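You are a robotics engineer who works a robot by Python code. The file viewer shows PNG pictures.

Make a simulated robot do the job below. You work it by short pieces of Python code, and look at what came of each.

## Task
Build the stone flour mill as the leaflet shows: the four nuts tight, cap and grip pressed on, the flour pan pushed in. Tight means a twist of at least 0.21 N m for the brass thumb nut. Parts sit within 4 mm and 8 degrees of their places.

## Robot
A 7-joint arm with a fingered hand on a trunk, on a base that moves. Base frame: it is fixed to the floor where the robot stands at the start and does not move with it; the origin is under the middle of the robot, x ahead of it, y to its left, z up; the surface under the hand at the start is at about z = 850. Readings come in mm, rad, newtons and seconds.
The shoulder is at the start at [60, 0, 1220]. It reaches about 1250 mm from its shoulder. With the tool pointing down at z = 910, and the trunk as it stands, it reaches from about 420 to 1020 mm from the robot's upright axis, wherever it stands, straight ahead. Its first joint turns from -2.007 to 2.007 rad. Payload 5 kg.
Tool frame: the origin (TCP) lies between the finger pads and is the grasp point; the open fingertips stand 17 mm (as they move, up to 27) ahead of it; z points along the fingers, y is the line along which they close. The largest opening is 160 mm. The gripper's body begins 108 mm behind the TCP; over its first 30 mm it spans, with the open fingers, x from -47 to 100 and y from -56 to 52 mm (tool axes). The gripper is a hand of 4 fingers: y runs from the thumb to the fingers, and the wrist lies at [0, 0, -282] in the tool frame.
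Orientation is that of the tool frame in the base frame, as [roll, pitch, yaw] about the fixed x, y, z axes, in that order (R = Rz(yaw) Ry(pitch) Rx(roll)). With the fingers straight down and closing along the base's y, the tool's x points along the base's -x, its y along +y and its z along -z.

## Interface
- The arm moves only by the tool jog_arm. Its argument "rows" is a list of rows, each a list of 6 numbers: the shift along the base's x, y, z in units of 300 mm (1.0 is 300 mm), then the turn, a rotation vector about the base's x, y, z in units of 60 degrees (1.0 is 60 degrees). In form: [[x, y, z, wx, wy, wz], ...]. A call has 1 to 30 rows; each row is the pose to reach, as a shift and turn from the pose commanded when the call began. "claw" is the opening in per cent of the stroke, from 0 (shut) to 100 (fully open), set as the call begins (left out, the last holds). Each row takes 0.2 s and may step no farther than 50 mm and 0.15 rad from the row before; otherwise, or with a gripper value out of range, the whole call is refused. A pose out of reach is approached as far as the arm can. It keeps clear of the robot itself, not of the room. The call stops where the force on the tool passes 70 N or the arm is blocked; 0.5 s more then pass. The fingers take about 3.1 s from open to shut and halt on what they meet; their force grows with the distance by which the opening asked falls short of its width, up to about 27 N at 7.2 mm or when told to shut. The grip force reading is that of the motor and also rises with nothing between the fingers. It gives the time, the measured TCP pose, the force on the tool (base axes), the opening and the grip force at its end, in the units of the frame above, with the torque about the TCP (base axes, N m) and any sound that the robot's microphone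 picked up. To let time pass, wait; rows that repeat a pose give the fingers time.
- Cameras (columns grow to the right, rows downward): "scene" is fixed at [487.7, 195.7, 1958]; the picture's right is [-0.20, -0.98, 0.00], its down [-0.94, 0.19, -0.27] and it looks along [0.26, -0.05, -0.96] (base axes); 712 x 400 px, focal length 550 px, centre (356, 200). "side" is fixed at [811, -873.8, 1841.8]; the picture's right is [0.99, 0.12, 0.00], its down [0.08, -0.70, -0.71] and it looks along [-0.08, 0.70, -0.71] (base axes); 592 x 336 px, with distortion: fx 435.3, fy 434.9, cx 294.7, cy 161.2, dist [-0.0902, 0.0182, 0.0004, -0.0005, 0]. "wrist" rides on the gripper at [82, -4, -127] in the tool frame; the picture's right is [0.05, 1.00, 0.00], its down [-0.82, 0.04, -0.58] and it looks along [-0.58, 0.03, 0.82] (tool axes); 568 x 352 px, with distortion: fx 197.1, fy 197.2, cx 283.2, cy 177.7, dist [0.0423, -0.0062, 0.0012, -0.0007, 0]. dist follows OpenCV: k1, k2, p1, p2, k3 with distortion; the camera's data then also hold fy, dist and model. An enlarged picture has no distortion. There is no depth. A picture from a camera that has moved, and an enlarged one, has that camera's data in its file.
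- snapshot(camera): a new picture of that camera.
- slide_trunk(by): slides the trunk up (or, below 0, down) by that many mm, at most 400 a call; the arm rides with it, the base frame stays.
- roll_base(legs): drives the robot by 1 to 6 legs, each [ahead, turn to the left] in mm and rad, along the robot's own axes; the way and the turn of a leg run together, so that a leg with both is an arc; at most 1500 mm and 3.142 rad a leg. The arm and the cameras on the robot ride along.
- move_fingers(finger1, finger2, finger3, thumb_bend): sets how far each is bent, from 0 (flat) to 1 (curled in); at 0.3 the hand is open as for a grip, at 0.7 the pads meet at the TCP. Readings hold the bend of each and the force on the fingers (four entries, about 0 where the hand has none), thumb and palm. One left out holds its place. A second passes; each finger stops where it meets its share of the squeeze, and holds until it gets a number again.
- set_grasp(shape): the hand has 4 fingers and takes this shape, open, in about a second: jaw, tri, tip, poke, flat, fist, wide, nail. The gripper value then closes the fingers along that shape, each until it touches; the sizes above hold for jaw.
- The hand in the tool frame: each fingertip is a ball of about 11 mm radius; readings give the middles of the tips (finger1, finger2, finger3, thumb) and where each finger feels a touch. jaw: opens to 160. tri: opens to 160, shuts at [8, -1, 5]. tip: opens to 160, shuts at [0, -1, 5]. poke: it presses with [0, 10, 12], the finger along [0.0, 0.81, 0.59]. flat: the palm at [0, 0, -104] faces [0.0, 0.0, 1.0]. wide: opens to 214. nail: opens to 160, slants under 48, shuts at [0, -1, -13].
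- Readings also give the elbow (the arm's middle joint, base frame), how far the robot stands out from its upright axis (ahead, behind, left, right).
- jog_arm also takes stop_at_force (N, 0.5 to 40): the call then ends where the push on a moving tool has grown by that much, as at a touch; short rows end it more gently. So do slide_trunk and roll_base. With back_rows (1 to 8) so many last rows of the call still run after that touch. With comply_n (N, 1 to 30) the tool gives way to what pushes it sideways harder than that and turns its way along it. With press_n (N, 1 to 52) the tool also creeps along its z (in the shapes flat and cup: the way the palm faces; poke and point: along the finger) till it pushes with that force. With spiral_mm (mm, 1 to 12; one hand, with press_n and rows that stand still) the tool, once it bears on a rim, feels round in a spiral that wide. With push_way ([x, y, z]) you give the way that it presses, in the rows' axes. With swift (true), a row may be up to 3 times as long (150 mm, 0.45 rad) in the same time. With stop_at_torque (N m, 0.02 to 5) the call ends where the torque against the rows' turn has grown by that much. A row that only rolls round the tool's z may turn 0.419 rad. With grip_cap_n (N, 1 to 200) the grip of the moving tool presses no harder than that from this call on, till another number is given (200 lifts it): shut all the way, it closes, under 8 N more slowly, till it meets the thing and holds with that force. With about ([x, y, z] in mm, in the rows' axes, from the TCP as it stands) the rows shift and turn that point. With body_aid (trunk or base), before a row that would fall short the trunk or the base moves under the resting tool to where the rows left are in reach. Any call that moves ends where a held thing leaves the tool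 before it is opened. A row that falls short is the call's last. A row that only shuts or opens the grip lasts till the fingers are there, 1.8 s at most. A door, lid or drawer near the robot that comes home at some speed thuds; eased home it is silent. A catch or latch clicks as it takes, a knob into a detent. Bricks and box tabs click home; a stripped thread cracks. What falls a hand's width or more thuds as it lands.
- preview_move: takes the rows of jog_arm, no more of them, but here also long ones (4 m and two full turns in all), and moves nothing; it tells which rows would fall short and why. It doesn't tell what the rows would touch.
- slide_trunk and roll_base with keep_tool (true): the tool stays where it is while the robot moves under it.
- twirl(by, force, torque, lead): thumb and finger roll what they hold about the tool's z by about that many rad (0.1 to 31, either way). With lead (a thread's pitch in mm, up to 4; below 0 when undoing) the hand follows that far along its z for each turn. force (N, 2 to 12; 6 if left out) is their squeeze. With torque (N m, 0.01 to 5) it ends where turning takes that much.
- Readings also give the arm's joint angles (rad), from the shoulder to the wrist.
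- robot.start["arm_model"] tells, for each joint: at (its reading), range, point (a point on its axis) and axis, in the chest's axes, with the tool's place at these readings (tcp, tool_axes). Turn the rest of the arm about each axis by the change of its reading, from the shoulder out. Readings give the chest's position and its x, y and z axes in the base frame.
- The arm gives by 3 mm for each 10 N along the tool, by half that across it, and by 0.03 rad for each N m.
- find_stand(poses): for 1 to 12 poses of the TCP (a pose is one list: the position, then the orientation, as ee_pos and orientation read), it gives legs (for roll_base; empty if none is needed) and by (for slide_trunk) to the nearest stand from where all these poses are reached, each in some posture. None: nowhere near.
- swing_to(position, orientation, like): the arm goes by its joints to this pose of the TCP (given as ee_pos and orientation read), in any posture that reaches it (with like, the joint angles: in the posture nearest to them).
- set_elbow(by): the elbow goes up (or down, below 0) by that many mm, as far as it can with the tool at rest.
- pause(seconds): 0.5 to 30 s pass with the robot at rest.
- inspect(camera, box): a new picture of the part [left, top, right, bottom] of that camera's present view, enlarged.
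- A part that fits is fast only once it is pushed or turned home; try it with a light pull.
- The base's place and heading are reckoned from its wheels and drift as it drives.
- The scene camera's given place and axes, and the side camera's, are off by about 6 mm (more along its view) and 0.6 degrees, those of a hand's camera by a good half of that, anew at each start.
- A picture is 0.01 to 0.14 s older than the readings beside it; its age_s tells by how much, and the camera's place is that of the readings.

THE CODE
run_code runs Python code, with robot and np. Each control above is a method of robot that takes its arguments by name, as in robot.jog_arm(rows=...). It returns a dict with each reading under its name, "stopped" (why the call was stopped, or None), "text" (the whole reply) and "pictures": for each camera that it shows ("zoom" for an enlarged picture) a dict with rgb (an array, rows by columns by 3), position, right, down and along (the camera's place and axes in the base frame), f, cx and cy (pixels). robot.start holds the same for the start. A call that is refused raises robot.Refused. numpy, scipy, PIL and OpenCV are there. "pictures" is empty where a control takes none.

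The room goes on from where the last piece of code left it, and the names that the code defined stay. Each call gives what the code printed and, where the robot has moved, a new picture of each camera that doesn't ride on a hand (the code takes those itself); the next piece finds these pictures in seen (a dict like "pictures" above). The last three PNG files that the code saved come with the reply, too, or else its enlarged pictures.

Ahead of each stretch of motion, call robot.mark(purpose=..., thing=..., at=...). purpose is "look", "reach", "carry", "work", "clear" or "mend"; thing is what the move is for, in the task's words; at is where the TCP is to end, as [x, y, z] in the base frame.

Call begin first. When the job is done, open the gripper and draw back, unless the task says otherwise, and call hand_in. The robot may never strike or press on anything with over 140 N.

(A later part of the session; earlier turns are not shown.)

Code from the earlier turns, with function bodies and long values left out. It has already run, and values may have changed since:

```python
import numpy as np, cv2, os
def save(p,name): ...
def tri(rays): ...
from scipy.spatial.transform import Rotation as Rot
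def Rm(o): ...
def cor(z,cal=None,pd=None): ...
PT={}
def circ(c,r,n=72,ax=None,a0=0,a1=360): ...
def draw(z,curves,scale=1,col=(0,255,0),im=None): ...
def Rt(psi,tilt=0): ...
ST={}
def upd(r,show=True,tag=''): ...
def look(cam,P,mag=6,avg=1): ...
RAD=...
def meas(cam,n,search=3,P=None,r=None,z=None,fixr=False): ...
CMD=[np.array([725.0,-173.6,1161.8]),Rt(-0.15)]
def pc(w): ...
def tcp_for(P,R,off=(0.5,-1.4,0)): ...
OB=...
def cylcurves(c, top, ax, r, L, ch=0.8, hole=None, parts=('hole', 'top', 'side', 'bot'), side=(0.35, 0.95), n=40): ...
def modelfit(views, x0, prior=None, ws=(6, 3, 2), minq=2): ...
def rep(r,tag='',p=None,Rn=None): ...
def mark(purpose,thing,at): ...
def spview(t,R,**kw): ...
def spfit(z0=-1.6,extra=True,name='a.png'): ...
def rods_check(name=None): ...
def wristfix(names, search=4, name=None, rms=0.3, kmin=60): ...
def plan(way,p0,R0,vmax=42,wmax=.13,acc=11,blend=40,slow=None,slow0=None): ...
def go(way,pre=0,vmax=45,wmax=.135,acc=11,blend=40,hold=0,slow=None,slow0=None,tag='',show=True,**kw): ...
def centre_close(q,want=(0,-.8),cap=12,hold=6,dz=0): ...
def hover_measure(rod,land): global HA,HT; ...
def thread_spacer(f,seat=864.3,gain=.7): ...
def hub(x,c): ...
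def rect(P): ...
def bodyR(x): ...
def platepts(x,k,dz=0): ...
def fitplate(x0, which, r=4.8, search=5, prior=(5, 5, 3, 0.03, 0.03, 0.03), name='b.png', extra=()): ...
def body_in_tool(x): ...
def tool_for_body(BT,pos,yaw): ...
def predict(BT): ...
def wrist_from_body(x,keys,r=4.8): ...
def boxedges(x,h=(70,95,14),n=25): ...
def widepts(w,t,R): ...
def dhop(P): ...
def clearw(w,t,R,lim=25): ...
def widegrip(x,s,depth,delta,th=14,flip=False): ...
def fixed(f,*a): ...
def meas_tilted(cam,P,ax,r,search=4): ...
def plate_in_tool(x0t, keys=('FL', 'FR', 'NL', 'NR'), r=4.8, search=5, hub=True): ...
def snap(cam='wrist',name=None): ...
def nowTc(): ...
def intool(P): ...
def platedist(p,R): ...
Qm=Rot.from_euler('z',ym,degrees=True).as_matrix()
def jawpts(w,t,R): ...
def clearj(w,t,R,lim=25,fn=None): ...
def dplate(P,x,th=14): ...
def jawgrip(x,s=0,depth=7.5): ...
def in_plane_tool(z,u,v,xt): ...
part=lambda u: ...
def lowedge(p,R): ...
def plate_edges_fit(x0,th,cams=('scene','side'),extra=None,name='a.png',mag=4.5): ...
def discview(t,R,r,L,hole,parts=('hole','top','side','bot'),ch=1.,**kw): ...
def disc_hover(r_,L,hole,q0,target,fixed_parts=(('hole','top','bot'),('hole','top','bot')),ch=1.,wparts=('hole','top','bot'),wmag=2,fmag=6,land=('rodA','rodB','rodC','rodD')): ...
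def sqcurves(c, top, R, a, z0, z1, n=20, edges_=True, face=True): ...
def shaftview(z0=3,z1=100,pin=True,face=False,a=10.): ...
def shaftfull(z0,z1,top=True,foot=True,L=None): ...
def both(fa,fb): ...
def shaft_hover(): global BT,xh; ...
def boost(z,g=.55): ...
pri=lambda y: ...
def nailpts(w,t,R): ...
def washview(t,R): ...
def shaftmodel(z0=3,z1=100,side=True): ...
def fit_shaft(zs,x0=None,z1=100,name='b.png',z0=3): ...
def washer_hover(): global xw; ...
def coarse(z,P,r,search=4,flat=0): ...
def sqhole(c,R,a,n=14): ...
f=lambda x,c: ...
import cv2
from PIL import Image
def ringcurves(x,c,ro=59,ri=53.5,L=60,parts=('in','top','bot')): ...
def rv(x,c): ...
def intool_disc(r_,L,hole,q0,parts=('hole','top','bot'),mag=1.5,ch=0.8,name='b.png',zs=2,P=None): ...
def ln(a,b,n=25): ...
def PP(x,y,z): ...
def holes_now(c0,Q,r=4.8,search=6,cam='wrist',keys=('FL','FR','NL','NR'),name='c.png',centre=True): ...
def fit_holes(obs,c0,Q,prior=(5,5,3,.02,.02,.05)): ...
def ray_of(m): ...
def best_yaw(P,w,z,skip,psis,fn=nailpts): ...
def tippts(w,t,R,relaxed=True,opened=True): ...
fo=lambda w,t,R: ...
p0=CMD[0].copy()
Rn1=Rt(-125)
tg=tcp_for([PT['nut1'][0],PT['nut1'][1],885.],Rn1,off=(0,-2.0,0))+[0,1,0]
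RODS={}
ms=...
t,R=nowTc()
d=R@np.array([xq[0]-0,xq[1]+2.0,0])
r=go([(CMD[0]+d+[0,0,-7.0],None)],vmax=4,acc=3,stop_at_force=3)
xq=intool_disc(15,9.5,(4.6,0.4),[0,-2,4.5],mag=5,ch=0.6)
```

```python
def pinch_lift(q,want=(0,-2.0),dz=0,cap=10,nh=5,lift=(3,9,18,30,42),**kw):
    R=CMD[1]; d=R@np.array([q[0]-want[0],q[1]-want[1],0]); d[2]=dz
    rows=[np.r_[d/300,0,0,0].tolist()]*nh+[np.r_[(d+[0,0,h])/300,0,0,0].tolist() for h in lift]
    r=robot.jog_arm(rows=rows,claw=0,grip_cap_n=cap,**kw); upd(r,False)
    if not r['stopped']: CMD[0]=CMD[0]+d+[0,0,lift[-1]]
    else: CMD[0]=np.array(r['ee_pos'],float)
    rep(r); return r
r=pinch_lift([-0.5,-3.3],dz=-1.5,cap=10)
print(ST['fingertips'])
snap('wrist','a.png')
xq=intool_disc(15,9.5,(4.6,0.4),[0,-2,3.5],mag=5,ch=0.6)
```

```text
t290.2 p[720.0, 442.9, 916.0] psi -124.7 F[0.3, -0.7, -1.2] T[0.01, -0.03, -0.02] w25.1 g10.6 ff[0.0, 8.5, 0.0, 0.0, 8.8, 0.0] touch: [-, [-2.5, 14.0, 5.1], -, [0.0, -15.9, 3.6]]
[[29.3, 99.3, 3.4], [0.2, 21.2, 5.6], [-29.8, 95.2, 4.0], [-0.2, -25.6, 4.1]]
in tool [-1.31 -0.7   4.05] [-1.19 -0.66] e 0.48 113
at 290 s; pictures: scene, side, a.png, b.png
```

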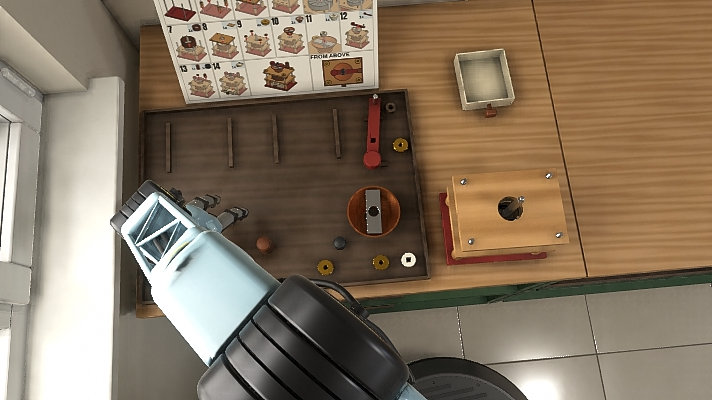

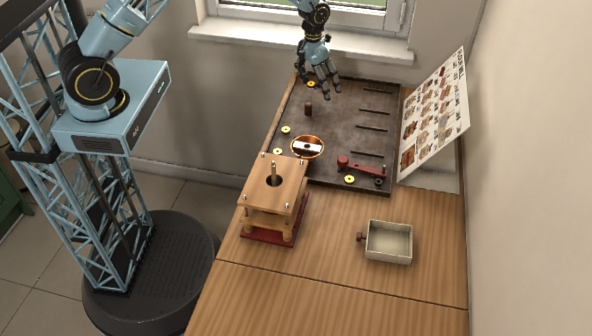

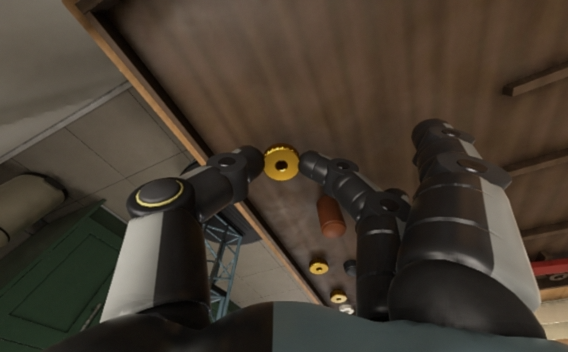

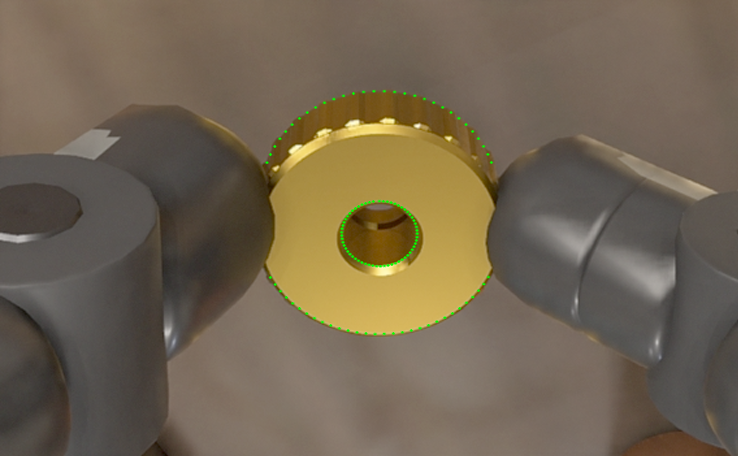

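```python
def path_clear(way,w,fn=tippts,skip=(),**kw):
    pl=plan(way,CMD[0].copy(),CMD[1].copy(),**kw); best={}
    for row in pl:
        p,wv=row[0],row[1]
        R=Rot.from_rotvec(wv).as_matrix()@CMD[1]
        for k,v in clearj(w,np.array(p),R,lim=30,fn=fn).items():
            if k not in skip and (k not in best or v[0]<best[k][0]): best[k]=(v[0],v[1],np.round(p).tolist())
    print(len(pl),best)
for n,dv in zip('ABCD',([-0.18,0.04,-0.3],[-0.05,0.09,-0.2],[-0.09,0.03,-0.3],[-0.18,0.09,-0.3])): RODS[n]=np.array(PT['rod'+n])+dv
OB.pop('nut1',None)
RD=Rt(-187.6)
hov=tcp_for(RODS['D']+[0,0,4+19.3+1.3],RD,off=(-1.0,-0.7,0))
way=[(np.array([665,250,1030.]),None),(np.array([603,-40,1062.]),RD),(hov+[0,0,22],None),(hov,None)]
pl=plan(way,CMD[0].copy(),CMD[1].copy(),blend=40); print(type(pl),len(pl),pl[0])
```

```text
<class 'list'> 21 (array([717.17, 434.61, 924.08]), array([0., 0., 0.]))
at 290 s; pictures: none, as the robot has not moved
```

```python
path_clear(way,30,blend=40)
mark('carry','thumb nut',[hov[0],hov[1],1026])
r=go(way,blend=40,slow=(20,12),acc=10,hold=1)
res=disc_hover(15,9.5,(4.6,0.4),np.array([-1.0,-0.7,3.8]),RODS['D']+[0,0,6.0],ch=0.6,wmag=5,fmag=8,land=('rodA','rodB','rodC'))
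```

```text
21 {'rodA': (23.7, 13, [629.0, 81.0, 1049.0]), 'shaft': (4.7, 2, [615.0, 15.0, 1056.0]), 'rodD': (16.3, 1, [607.0, -193.0, 1036.0]), 'mill': (19.2, 0, [607.0, -193.0, 1036.0])}
 t295.1 p[607.0, -193.3, 1036.5] psi 172.5 F[0.8, 0.9, -0.7] T[-0.01, 0.04, -0.03] w24.7 g4.6 ff[0.1, 5.0, 0.0, 0.1, 5.1, 0.1] err[-0.2 -0.4  0.9] [0.14 0.33 0.09] touch: [-, [-1.7, 14.0, 5.9], -, [0.3, -16.4, 3.4]]
wrist rodA [ 1.5  -1.32] r 2.97 e 0.17 k 72
fix from ['rodA'] [-1.12  0.37  0.85] [0.01 0.   0.01] cost 0.4 true-cmd [-0.48 -1.17 -0.17]
in tool [-0.51 -0.5   2.99] [-0.66 -3.31] e 0.48 106 | wrist: foot-target [-0.11 -0.85  5.96] lean [-0.48  3.45]
fixed: foot-target [-0.41  0.33  5.77] lean [-0.47  3.46] e 0.29 66
at 295 s; pictures: scene, side, c.png, a.png
```

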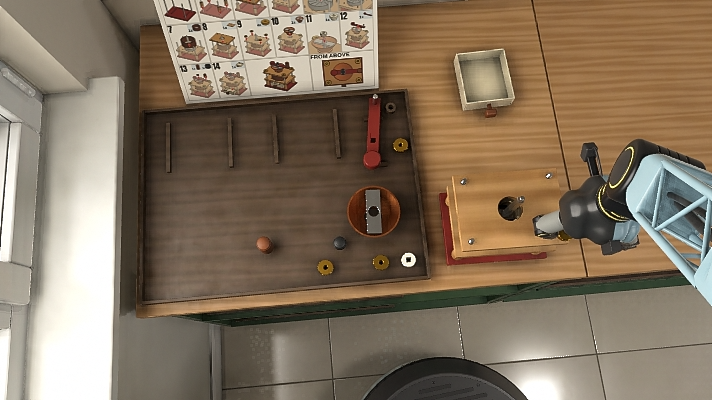

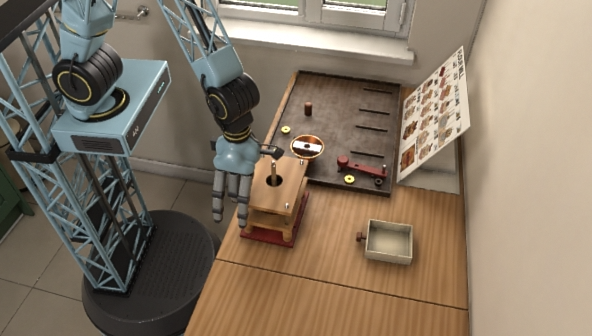

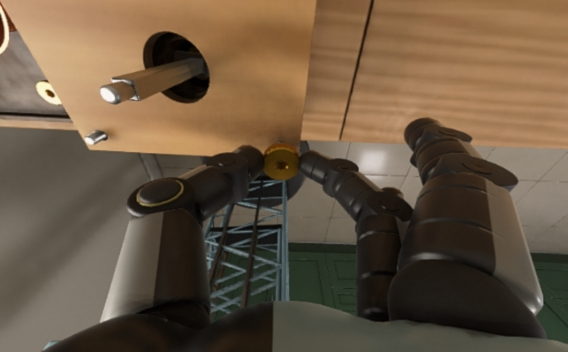

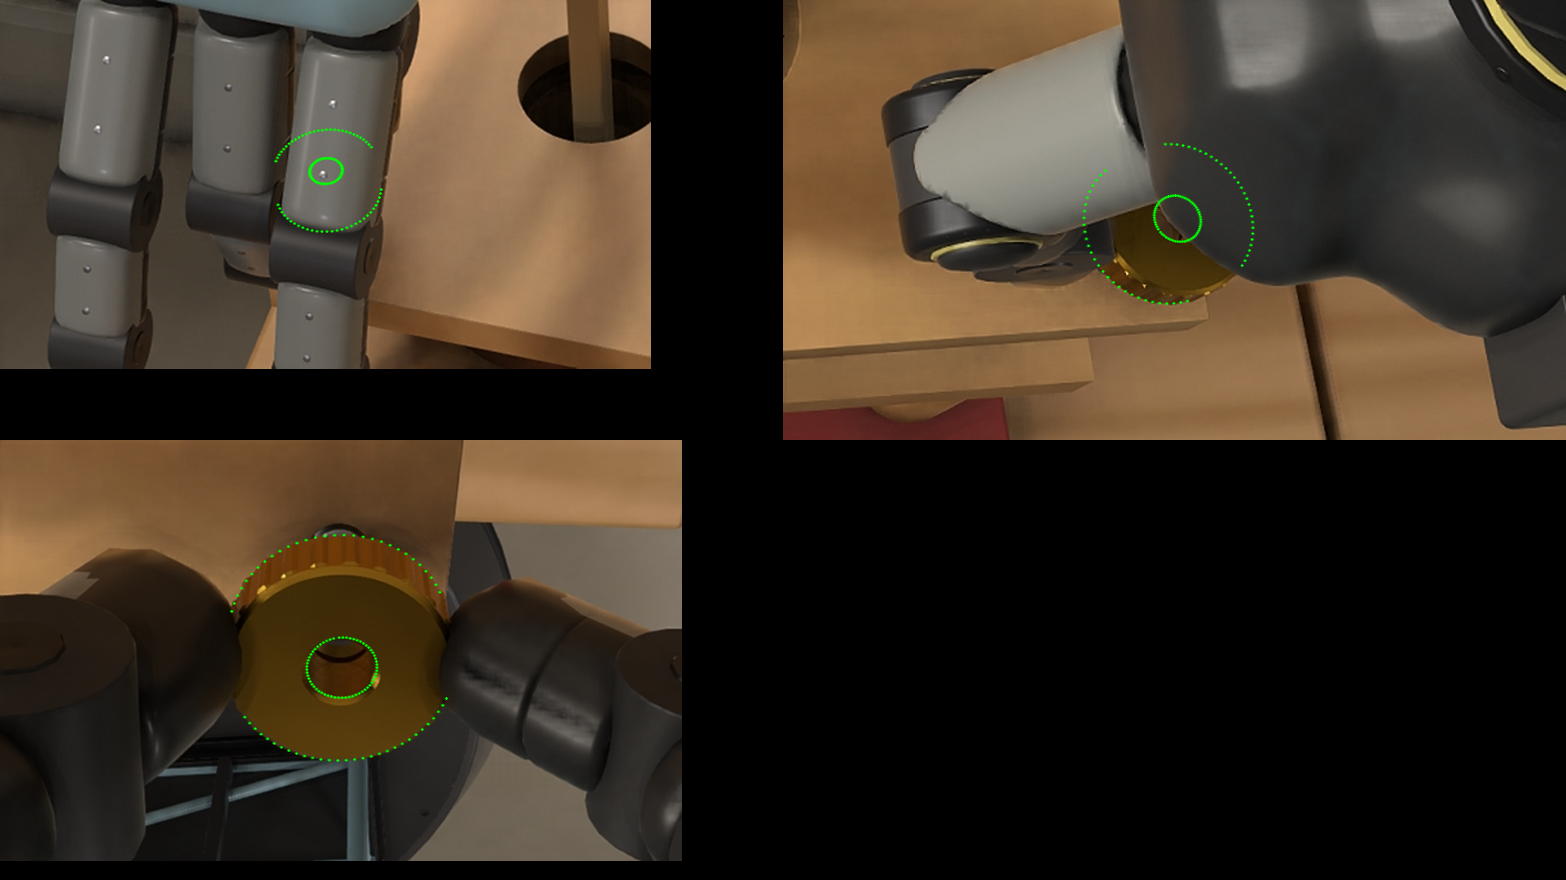

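```python
PT['plC']=np.array([670.9,-121.66,998.6]); RAD['plC']=22.68
for n in 'ABCD': PT['rod'+n]=RODS[n].copy()
snap('wrist')
wristfix(['rodA','plC'],name='b.png',kmin=45)
t,R=nowTc()
z=look('wrist',t+R@np.array([0,0,10.]),6,avg=3); zb=boost(z,0.45)
vw=[(zb,discview(t,R,15,9.5,(4.6,0.4),parts=('hole','top','bot'),ch=0.6))]
x,e,k=modelfit(vw,[-0.7,-0.6,3.4,0,0],lambda y:np.r_[(y[2]-3.5)/1,y[3:5]/.02],ws=(6,4,3,2)); print(np.round(x[:3],2),np.degrees(x[3:]),e,k)
top=t+R@x[:3]; ax=R@np.array([x[3],x[4],1]); print('top-rod',np.round(top-RODS['D'],2),'foot-rod',np.round(top+15.5*ax-RODS['D'],2))
hD=PT['plC']+Qm@np.array([-55,-78,0])
cv=vw[0][1](x,cor(z))+[circ(hD,4.8),circ(RODS['D']-[0,0,12.4],4.0)]
Image.fromarray(draw(zb,cv,scale=2)).save('a.png')
```

```text
wrist rodA [0.09 0.26] r 3.00 e 0.17 k 72
wrist plC [ 0.41 -0.3 ] r 22.89 e 0.14 k 38
fix from ['rodA'] [-1.25  0.25  0.72] [0.01 0.   0.01] cost 0.4 true-cmd [-0.61 -1.29 -0.31]
[-0.49 -0.4   2.78] [-0.08 -3.5 ] 0.5404181390828839 101
top-rod [-0.15 -1.64 21.52] foot-rod [-0.12 -0.68  6.02]
at 295 s; pictures: b.png, a.png
```

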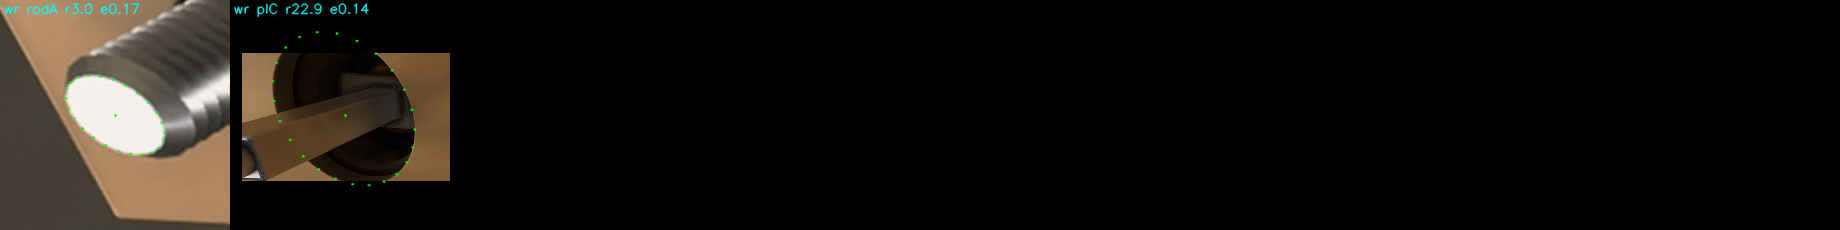

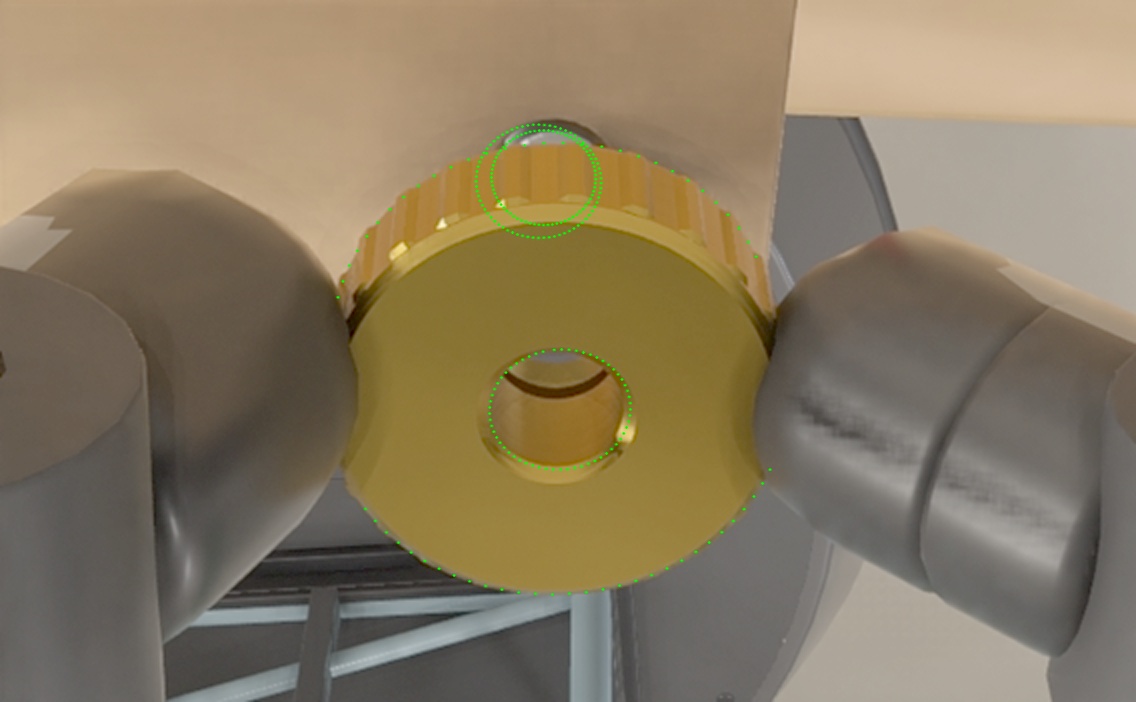

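```python
p0=CMD[0].copy()
a=p0+[0.3,0.4,-3]; b=a+[0,0,-17]
r=go([(a,None),(b,None)],vmax=2.0,acc=2,blend=0.3,stop_at_force=3)
if r['stopped']: CMD[0]=np.array([b[0],b[1],r['ee_pos'][2]])
snap('wrist','a.png')
xq=intool_disc(15,9.5,(4.6,0.4),[-0.5,-0.6,3.0],mag=5,ch=0.6)
print(nowTc()[0])
```

```text
t297.6 p[608.3, -193.6, 1020.7] psi 172.5 F[-0.2, 0.5, 0.5] T[-0.02, 0.0, 0.01] w25.0 g6.0 ff[0.0, 5.8, 0.0, 0.0, 6.1, 0.0] err[ 0.8 -1.1  5.1] [0.01 0.35 0.09] STOP: stopped in row 10: the force on the tool changed by as much as was asked; the commanded pose now lies on the row's line, as far along as the tool got touch: [-, [-1.5, 13.1, 6.2], -, [-0.1, -15.8, 3.4]] | stopped in row 10: the force on the tool changed by as much as was asked; the commanded pose now lies on the row's line, as far along as the tool got
in tool [-0.69 -0.54  2.05] [-0.3  -2.55] e 0.39 109
[ 607.31 -192.64 1020.59]
at 298 s; pictures: scene, side, a.png, b.png
```

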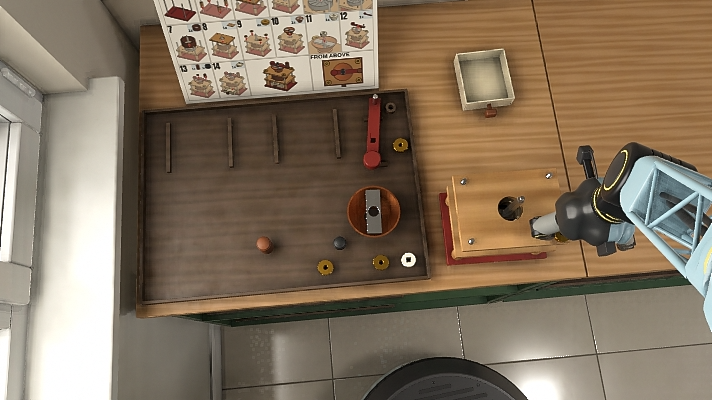

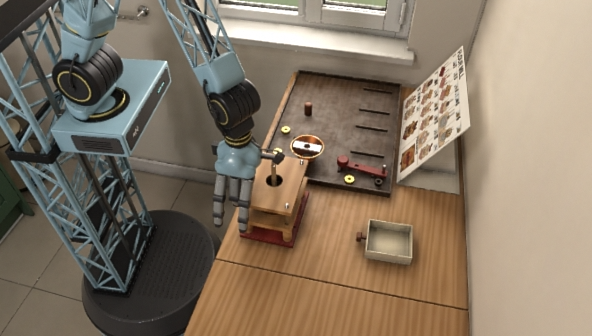

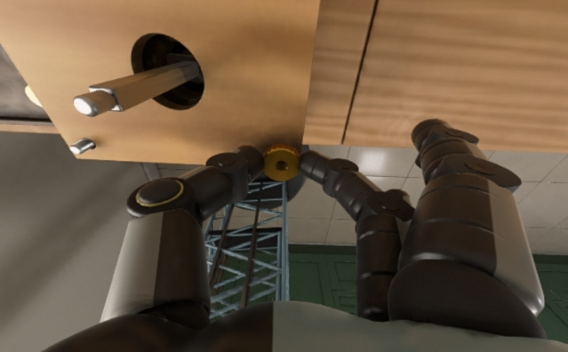

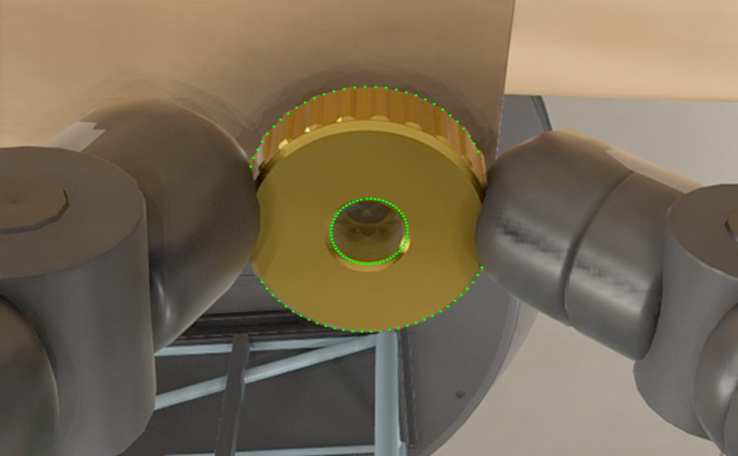

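```python
mark('work','thumb nut',[CMD[0][0],CMD[0][1],1016])
r=robot.twirl(by=31,force=7,torque=0.28,lead=1.25); upd(r,False); print(r['text'])
snap('wrist','a.png')
z=look('wrist',RODS['D']+[0,0,3],5); save(boost(z),'b.png')
```

```text
clock: 358.2
ee_pos: [606.2, -194.4, 1015.1]
orientation: [-3.141, -0.002, -2.684]
wrist_force: [0.2, 0.6, 1.0]
mean force: [0.05, -0.18, 0.53]
ft_torque: [0.03, -0.02, 0.0]
grip_width: 35.6
grip_force: 0.0
shape: tip
bend: [0.09, 0.6, 0.16, 0.62]
finger forces: [0.0, 0.4, 0.1, 0.1, 0.0, 0.1]
fingertips: [[29.5, 115.1, -5.8], [-0.2, 30.0, 5.5], [-30.5, 107.8, -2.4], [0.1, -27.4, 4.7]]
touch: [-, [-5.1, 29.2, 18.2], -, -]
joint angles: [-0.546, 0.693, -1.185, 2.271, 0.935, 0.824, 2.969]
elbow: [474.6, 138.9, 1594.3]
trunk travel left (down, up): [-575.0, 415.0]
robot x, y, heading: [108.4, -0.7, -0.007]
stands out: [553.0, 310.0, 350.0, 350.0]
chest position: [109.2, -0.2, 1218.3]
chest axes: [[1.0, -0.0012, -0.0001], [0.0012, 1.0, -0.0001], [0.0001, 0.0001, 1.0]]
fingers rolled: 15.027
strokes: 7
at 358 s; pictures: scene, side, a.png, b.png
```

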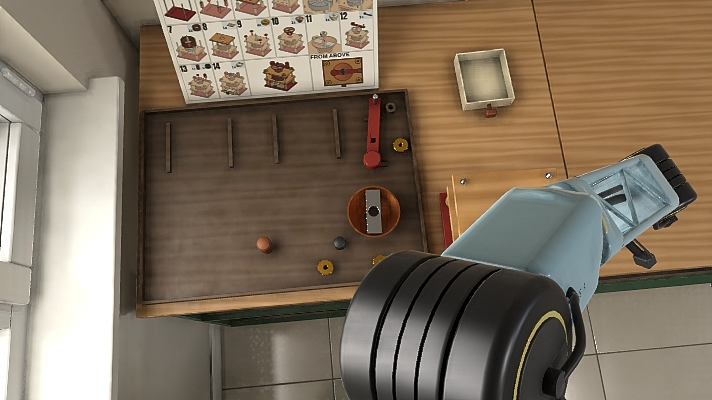

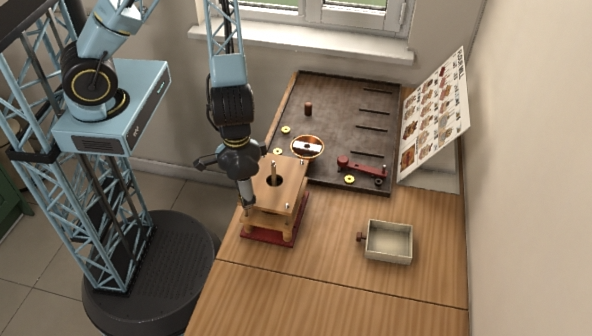

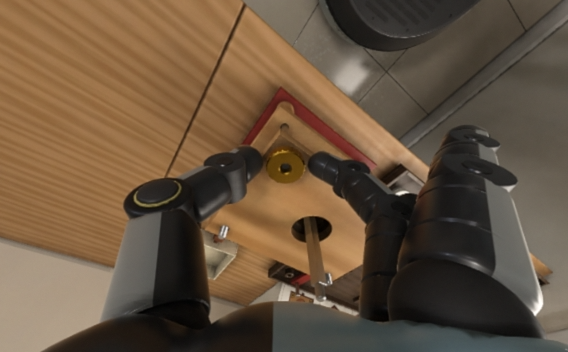

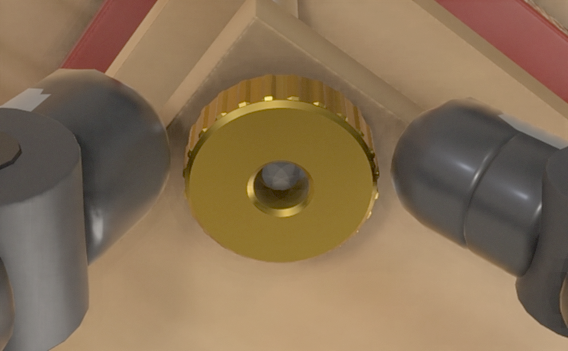

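```python
print(r['stopped'],[k for k in r.keys()])
CMD[0]=np.array(r['ee_pos'],float); CMD[1]=Rm(r['orientation']) if True else None
print(CMD[1])
snap('wrist'); 
wristfix(['rodA','rodB','rodC','plC'],name='c.png',kmin=45)
t,R=nowTc()
xq=intool_disc(15,9.5,(4.6,0.4),intool(RODS['D']+[0,0,4]),mag=5,ch=0.6)
print('top',t+R@xq[:3],RODS['D'])
z=look('side',[640,-170,1000],6); save(boost(z),'a.png')
```

```text
None ['stopped', 'text', 'clock', 'ee_pos', 'orientation', 'wrist_force', 'mean force', 'ft_torque', 'grip_width', 'grip_force', 'shape', 'bend', 'finger forces', 'fingertips', 'touch', 'joint angles', 'elbow', 'trunk travel left (down, up)', 'robot x, y, heading', 'stands out', 'chest position', 'chest axes', 'fingers rolled', 'strokes', 'pictures']
[[-0.9  -0.44 -0.  ]
 [-0.44  0.9  -0.  ]
 [ 0.   -0.   -1.  ]]
wrist rodA [-0.34 -6.59] r 4.26 e 0.42 k 25
wrist rodB [2.21 0.94] r 3.01 e 0.24 k 70
wrist rodC [2.13 0.24] r 2.99 e 0.25 k 69
wrist plC [2.6  0.98] r 22.79 e 0.25 k 64
fix from ['rodB', 'rodC', 'plC'] [-1.49 -0.2  -0.6 ] [-0.01 -0.02  0.  ] cost 2.3 true-cmd [-0.86 -0.91  0.52]
in tool [-1.99  2.78  0.66] [-0.57 -2.91] e 0.46 114
top [ 605.91 -191.94 1014.96] [ 606.33 -192.08 1011.01]
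at 358 s; pictures: c.png, b.png, a.png
```

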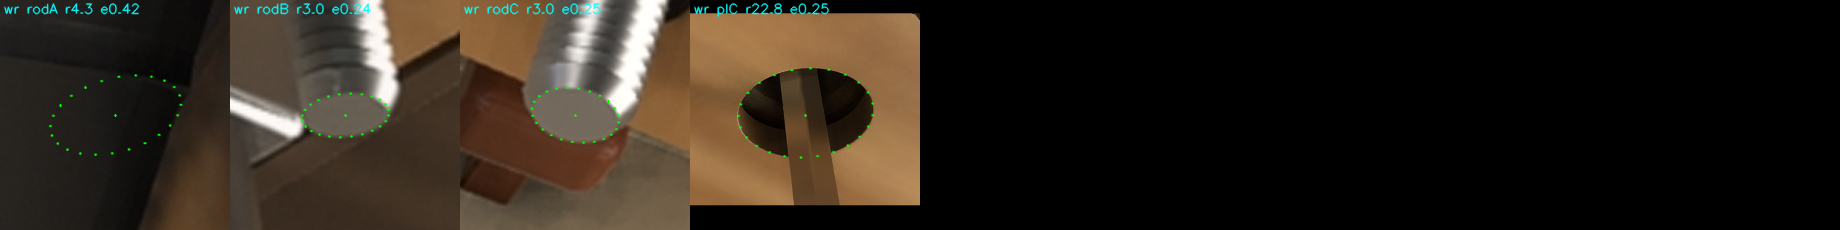

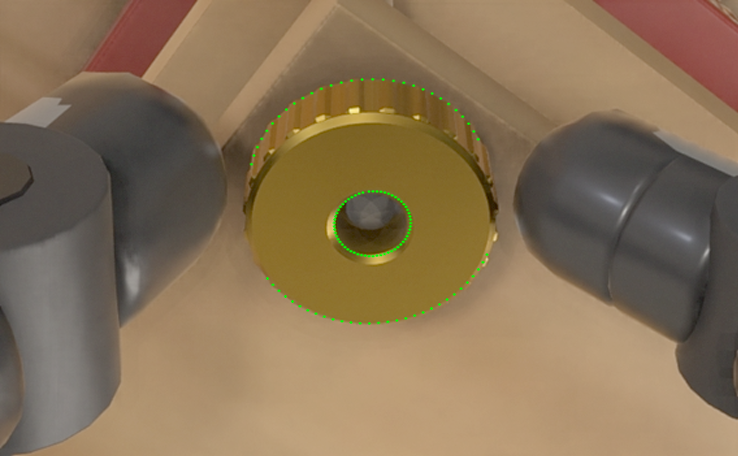

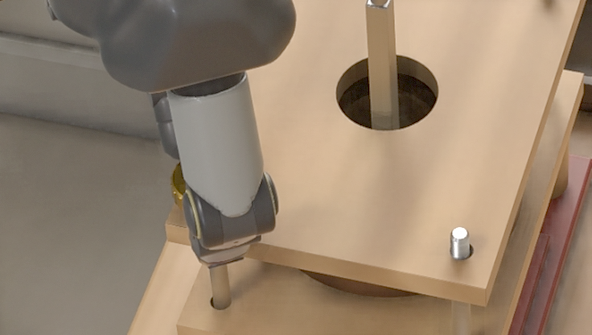

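```python
def psi_of(R): return np.degrees(np.arctan2(-R[0,1],R[1,1]))
def roll_rows(ang,step=0.40,shift=np.zeros(3),ramp=True):
    n=abs(ang); seq=[]; s_=0; v=0
    while s_<n-1e-9:
        v=min(step,v+0.17,max(0.06,np.sqrt(2*0.15*(n-s_))*0.85)); v=min(v,n-s_); s_+=v; seq.append(s_)
    return [np.r_[np.array(shift)/300,0,0,np.sign(ang)*a/(np.pi/3)].tolist() for a in seq]
def roll(ang,shift=(0,0,0),pre=1,hold=0,step=0.40,**kw):
    shift=np.array(shift,float)
    rows=[np.r_[shift/300,0,0,0].tolist()]*pre+roll_rows(ang,step,shift)
    rows+= [rows[-1]]*hold
    r=robot.jog_arm(rows=rows,**kw); upd(r,False)
    CMD[0]=CMD[0]+shift
    if r['stopped']:
        dpsi=(psi_of(Rm(r['orientation']))-psi_of(CMD[1])+180)%360-180
        a=np.radians(dpsi); a+=2*np.pi*np.round((ang/2-a)/(2*np.pi))
    else: a=ang
    CMD[1]=Rot.from_rotvec([0,0,a]).as_matrix()@CMD[1]
    rep(r); print('   turned %.2f'%a,'q',r['joint angles'])
    return r,a
CMD[1]=Rt(psi_of(CMD[1])); print(psi_of(CMD[1]))
r,a=roll(np.radians(333.8-145),shift=(0.5,1.3,1.3),pre=2,claw=pc(43))
snap('wrist','a.png')
xq=intool_disc(15,9.5,(4.6,0.4),intool(RODS['D']+[0,0,4]),mag=5,ch=0.6)
print(ST["joints allow a turn about the tool's z of"])
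```

```text
26.218195699948538
 t361.1 p[605.4, -193.8, 1017.2] psi -144.8 F[0.0, 1.5, 0.3] T[0.0, -0.02, 0.0] w43.5 g0.2 ff[0.0, 0.1, 0.0, 0.1, 0.1, 0.0] 
   turned 3.30 q [0.016, 0.375, -0.456, 2.271, 0.318, 0.557, 0.237]
in tool [-1.33  0.39  5.21] [ 5.53 -3.1 ] e 0.57 70
[3.491, -4.538]
at 361 s; pictures: scene, side, a.png, b.png
```

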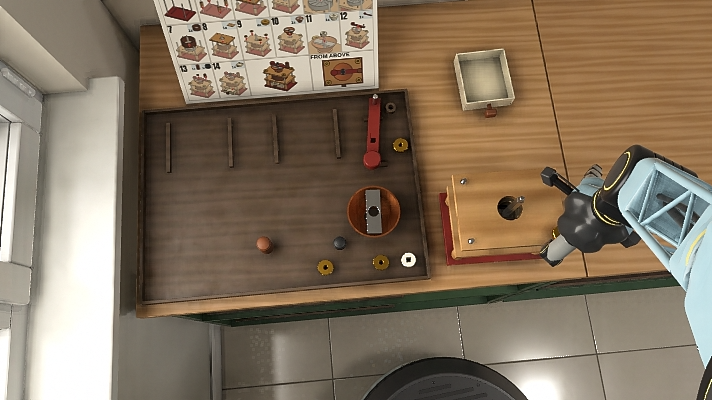

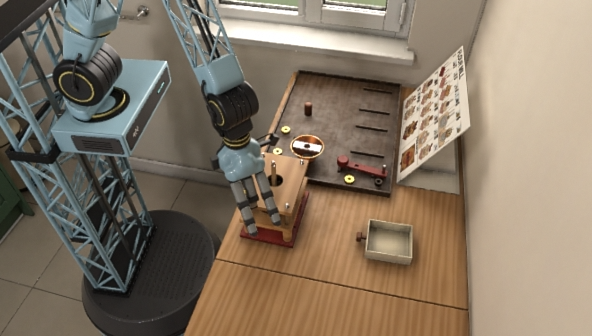

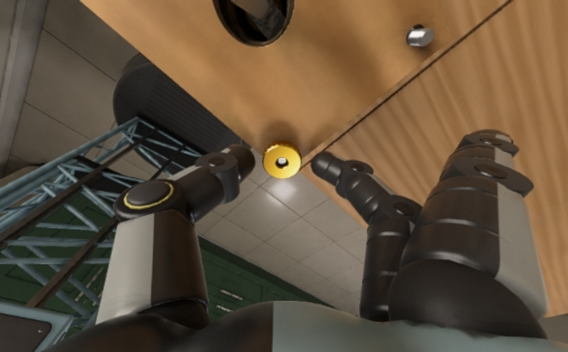

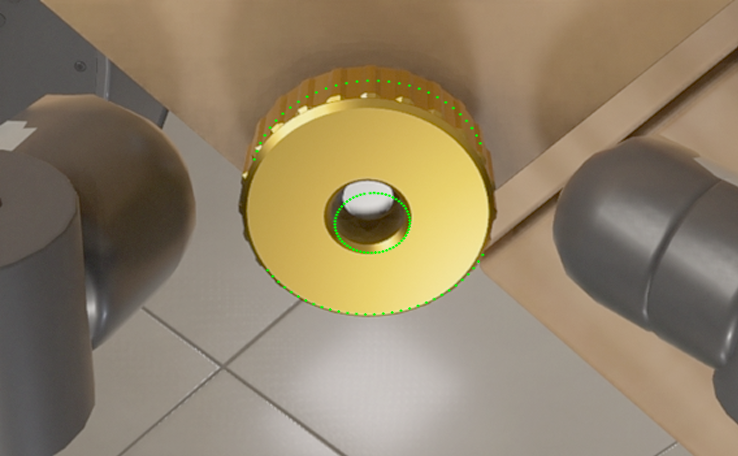

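```python
def nutfit(q0,name='b.png',free_tilt=False,zs=1.5,mag=5):
    t,R=nowTc(); q0=np.array(q0,float)
    z=look('wrist',t+R@q0,mag,avg=2); c=cor(z); zb=boost(z,0.6)
    im=z['rgb'].astype(float)
    # coarse: yellow blob
    m=((im[...,1]>0.66*im[...,0])&(im[...,2]<0.52*im[...,1])&(im[...,0]>35)).astype(np.uint8)
    m=cv2.morphologyEx(m,cv2.MORPH_OPEN,np.ones((5,5),np.uint8))
    def curves(x,c_=None):
        top=t+R@x[:3]; ax=np.array([x[3],x[4],-1.]); ax/=np.linalg.norm(ax)
        a=cylcurves(c,top,ax,15.05,9.6,ch=0.6,hole=(5.0,0.0),parts=('hole','bot'),n=60)
        return a+[circ(top,14.45,n=80,ax=ax)]
    best=None
    for dx in (-2,0,2):
        for dy in (-2,0,2):
            try: x,e,k=modelfit([(zb,curves)],[q0[0]+dx,q0[1]+dy,q0[2],0,0],lambda y:np.r_[(y[2]-q0[2])/zs,y[3:5]/(.03 if free_tilt else .0005)],ws=(10,6,3,2))
            except Exception: continue
            sc=k/(0.25+e)
            if best is None or sc>best[0]: best=(sc,x,e,k)
    _,x,e,k=best
    print('nut in tool',np.round(x[:3],2),np.round(np.degrees(x[3:]),1),'e %.2f'%e,k,'world',np.round(t+R@x[:3],2))
    if name: Image.fromarray(draw(zb,curves(x),scale=1.3)).save(name)
    return x
wristfix(['rodC','plC'],kmin=45)
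xq=nutfit(intool(RODS['D']+[0,0,4]))
```

```text
wrist rodC [1.42 1.9 ] r 2.97 e 0.13 k 68
wrist plC [2.02 2.29] r 22.80 e 0.26 k 33
fix from ['rodC'] [-1.47 -1.8   0.16] [-0.   -0.   -0.01] cost 1.0 true-cmd [-2.14 -1.11  0.39]
nut in tool [ 1.19 -0.3   2.9 ] [0. 0.] e 0.51 159 world [ 605.35 -193.26 1013.9 ]
at 361 s; pictures: b.png
```

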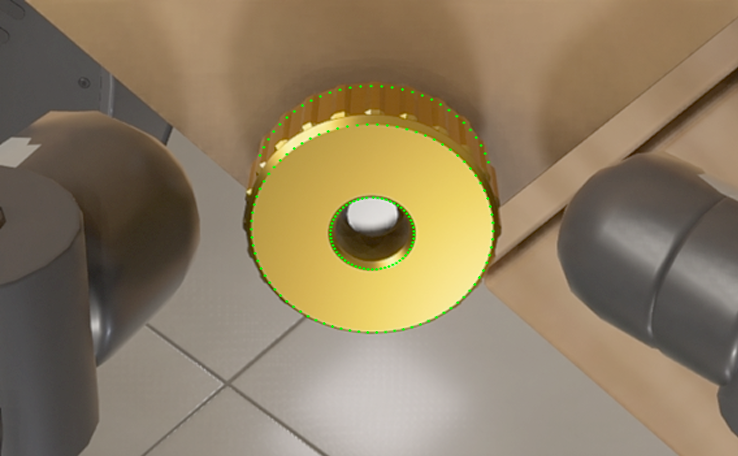

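```python
def mill_check(which='ABCD',cams=('scene','side')):
    for n in which:
        P=RODS[n]; out=[]
        for cam in cams:
            m=meas(cam,n,2.5,P=P,r=3,z=look(cam,P,8,avg=1))
            if m['k']>=50 and abs(m['x'][3]-3)<0.25: out.append((cam,np.round(m['x'][:2]-P[:2],2).tolist()))
        print(n,out)
mill_check('ABC')
d=CMD[1]@np.array([1.8,0.4,0]); d[2]=-0.8
rows=[np.r_[d/300,0,0,0].tolist()]*4
r=robot.jog_arm(rows=rows,claw=0,grip_cap_n=20); upd(r,False); CMD[0]=CMD[0]+d; rep(r); print(r['fingertips'])
```

```text
A [('scene', [0.08, 0.08]), ('side', [-0.08, -0.0])]
B [('scene', [0.12, 0.05]), ('side', [-0.13, 0.1])]
C [('side', [-0.09, -0.01])]
 t362.3 p[607.7, -193.7, 1018.3] psi -145.2 F[-0.22, 0.36, 0.06] T[-0.02, 0.01, 0.0] w25.7 g14.8 ff[0.1, 1.6, 0.0, 0.1, 0.6, 0.0] touch: [-, [-0.5, 13.3, 6.7], -, [-0.1, -16.1, 3.9]]
[[29.8, 121.1, -10.5], [-0.2, 22.6, 6.9], [-29.8, 125.0, -15.2], [0.7, -27.9, 3.8]]
at 362 s; pictures: scene, side, 1049_zoom.png, 1050_zoom.png, 1051_zoom.png
```

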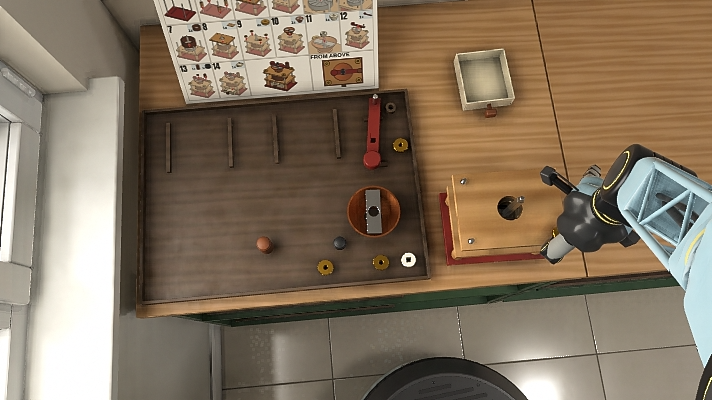

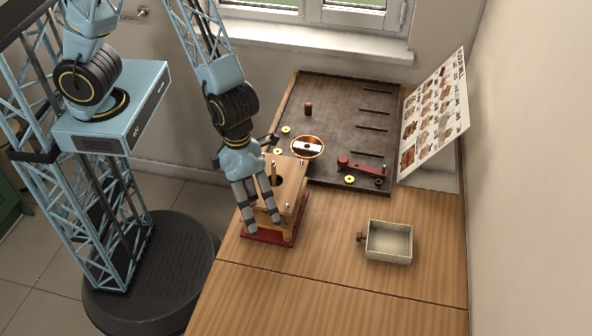

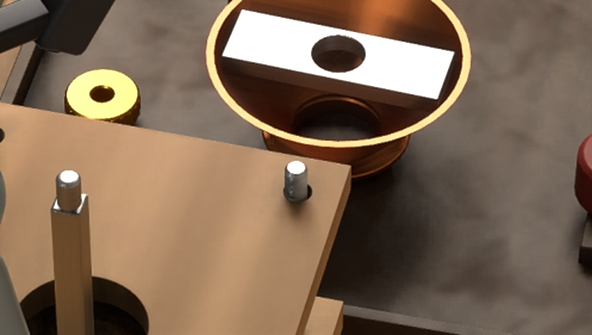

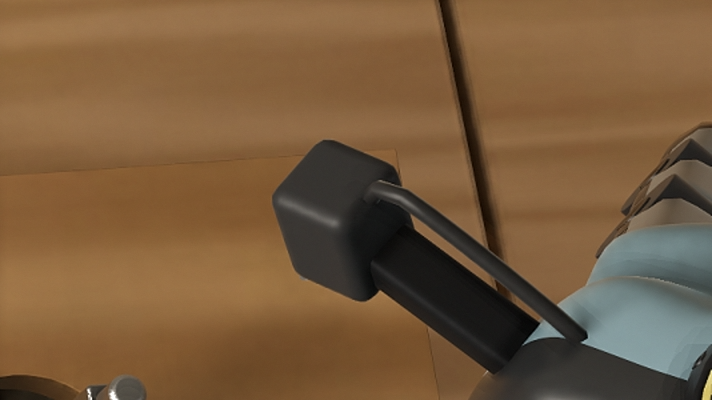

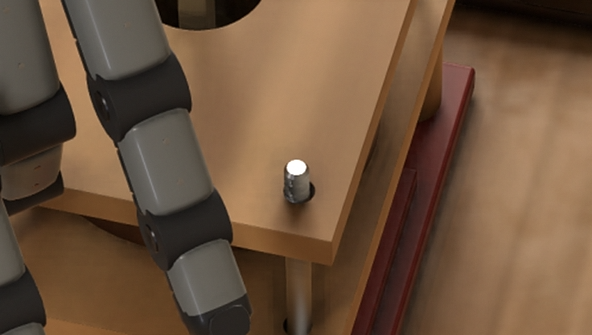

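```python
r,a=roll(-2.9,pre=1,step=0.22,claw=0,grip_cap_n=13,stop_at_torque=0.12)
print(r['ft_torque'],r['fingertips'])
snap('wrist','a.png')
xq=nutfit([0,-0.5,1.0])
```

```text
t365.8 p[606.3, -192.2, 1017.0] psi 48.2 F[-3.0, 2.6, -0.1] T[0.09, 0.03, 0.04] w23.4 g12.5 ff[0.1, 14.7, 0.1, 0.1, 11.3, 0.0] touch: [-, [0.2, 15.4, 5.8], -, [0.5, -15.3, 4.5]]
   turned -2.90 q [-0.532, 0.67, -1.157, 2.272, 0.923, 0.799, 2.599]
[0.09, 0.03, 0.04] [[29.0, 94.1, 5.1], [0.1, 22.6, 6.5], [-29.8, 105.3, 0.1], [-0.3, -23.8, 3.4]]
nut in tool [0.22 0.92 1.45] [-0. -0.] e 0.43 126 world [ 605.88 -191.28 1014.71]
at 366 s; pictures: scene, side, a.png, b.png
```

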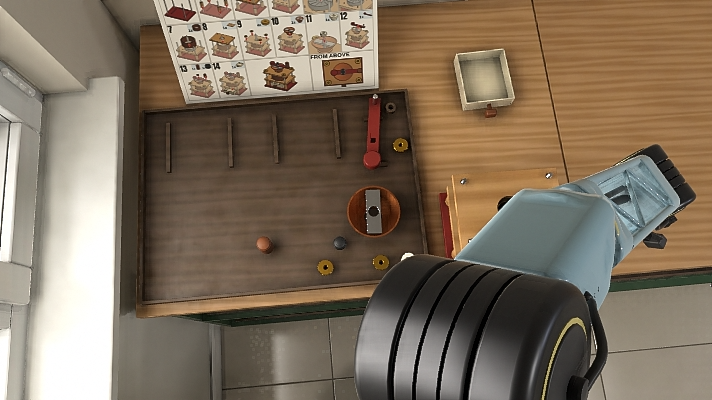

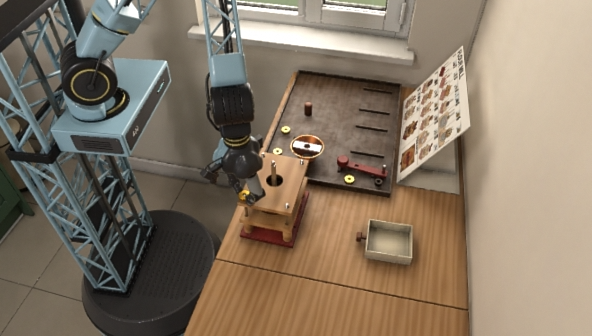

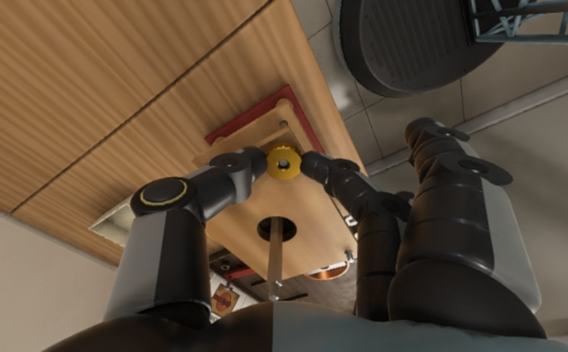

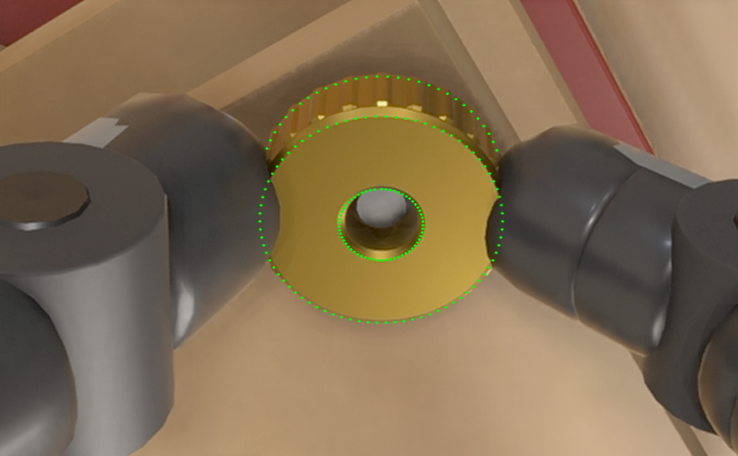

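```python
r,a=roll(2.9,pre=2,claw=pc(41),shift=(0,0,-0.3))
r,a=roll(-2.9,pre=5,step=0.22,claw=0,grip_cap_n=13,stop_at_torque=0.12)
print(r['ft_torque'],r['fingertips'])
snap('wrist','a.png')
xq=nutfit([0,-0.5,1.0])
```

```text
t369.5 p[606.6, -192.7, 1016.6] psi -144.9 F[0.2, -0.1, 0.4] T[-0.03, 0.0, -0.02] w40.3 g0.0 ff[0.0, 0.0, 0.0, 0.1, 0.0, 0.1] 
   turned 2.90 q [0.012, 0.38, -0.456, 2.269, 0.316, 0.552, 0.244]
 t372.1 p[599.8, -195.9, 1014.9] psi -153.2 F[-10.8, -5.5, -0.3] T[-0.03, 0.09, 0.0] w27.0 g12.9 ff[0.1, 12.4, 0.0, 0.2, 10.6, 0.0] STOP: stopped in row 8: the torque grew by the amount asked; the commanded pose is now the measured one touch: [-, [2.5, 12.0, 5.3], -, [1.9, -15.4, 3.6]] | stopped in row 8: the torque grew by the amount asked; the commanded pose is now the measured one
   turned -0.14 q [-0.014, 0.386, -0.496, 2.274, 0.33, 0.56, 0.367]
[-0.03, 0.09, 0.0] [[30.0, 93.8, 4.2], [-0.3, 20.1, 4.8], [-29.6, 95.1, 5.3], [0.0, -23.9, 3.1]]
nut in tool [ 3.76  0.06 -1.36] [-0.  0.] e 0.28 59 world [ 603.62 -194.33 1016.27]
at 372 s; pictures: scene, side, a.png, b.png
```

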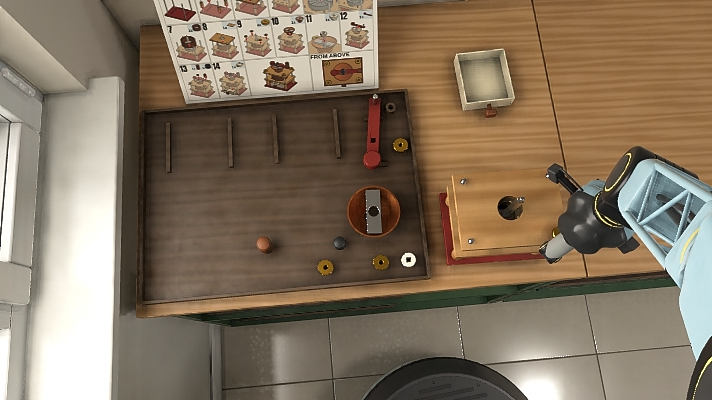

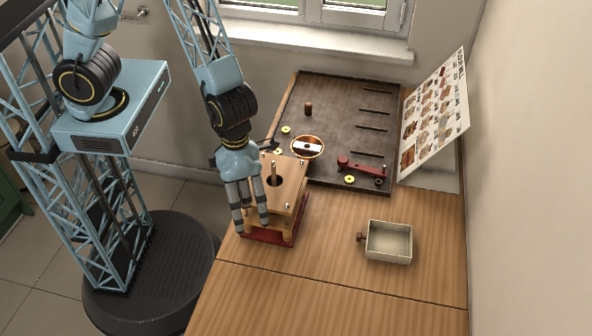

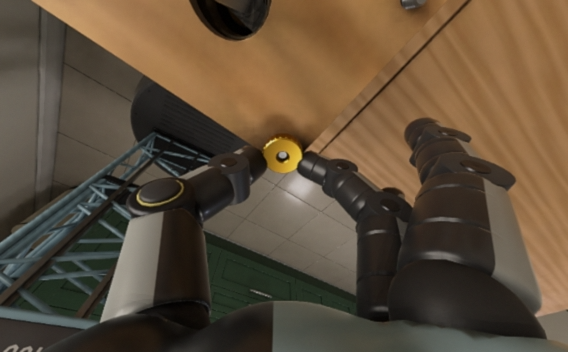

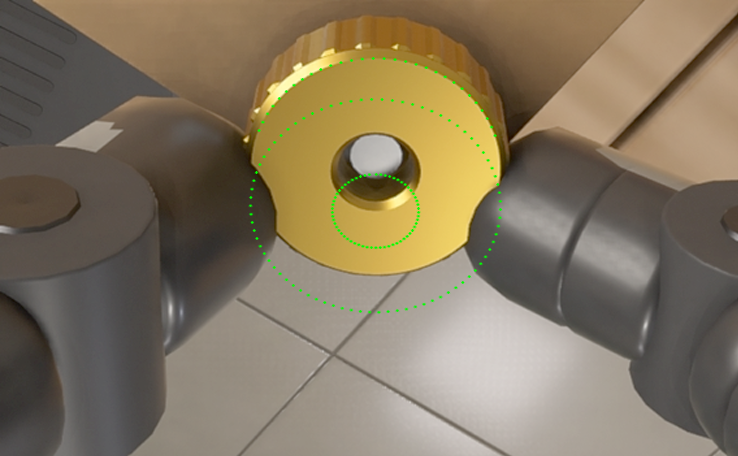

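```python
prev=CMD[0].copy(); print(prev)
CMD[0]=np.array([599.8+1.0,-195.9+0.5,1014.9]); CMD[1]=Rt(-153.2)
mark('mend','thumb nut',[606.4,-192.3,1016.5])
r=go([(np.array([606.4,-192.3,1016.4]),None)],pre=1,vmax=4,acc=3,claw=pc(41),hold=1)
snap('wrist','a.png')
xq=nutfit(intool(RODS['D']+[0,0,3.5]))
mill_check('ABC')
```

```text
[ 608.4  -192.39 1015.3 ]
 t375.6 p[609.7, -190.6, 1017.1] psi -153.2 F[-0.7, 0.3, -0.5] T[-0.04, 0.03, -0.01] w40.7 g0.1 ff[0.1, 0.1, 0.0, 0.0, 0.0, 0.1] err[3.3 1.7 0.7] [-0.1   0.78  0.01] 
nut in tool [-1.81 -0.69  2.13] [0. 0.] e 0.49 146 world [ 606.91 -192.29 1016.6 ]
A [('scene', [0.08, 0.11])]
B [('scene', [0.07, 0.06]), ('side', [-0.13, 0.12])]
C [('side', [-0.08, -0.0])]
at 376 s; pictures: scene, side, a.png, b.png
```

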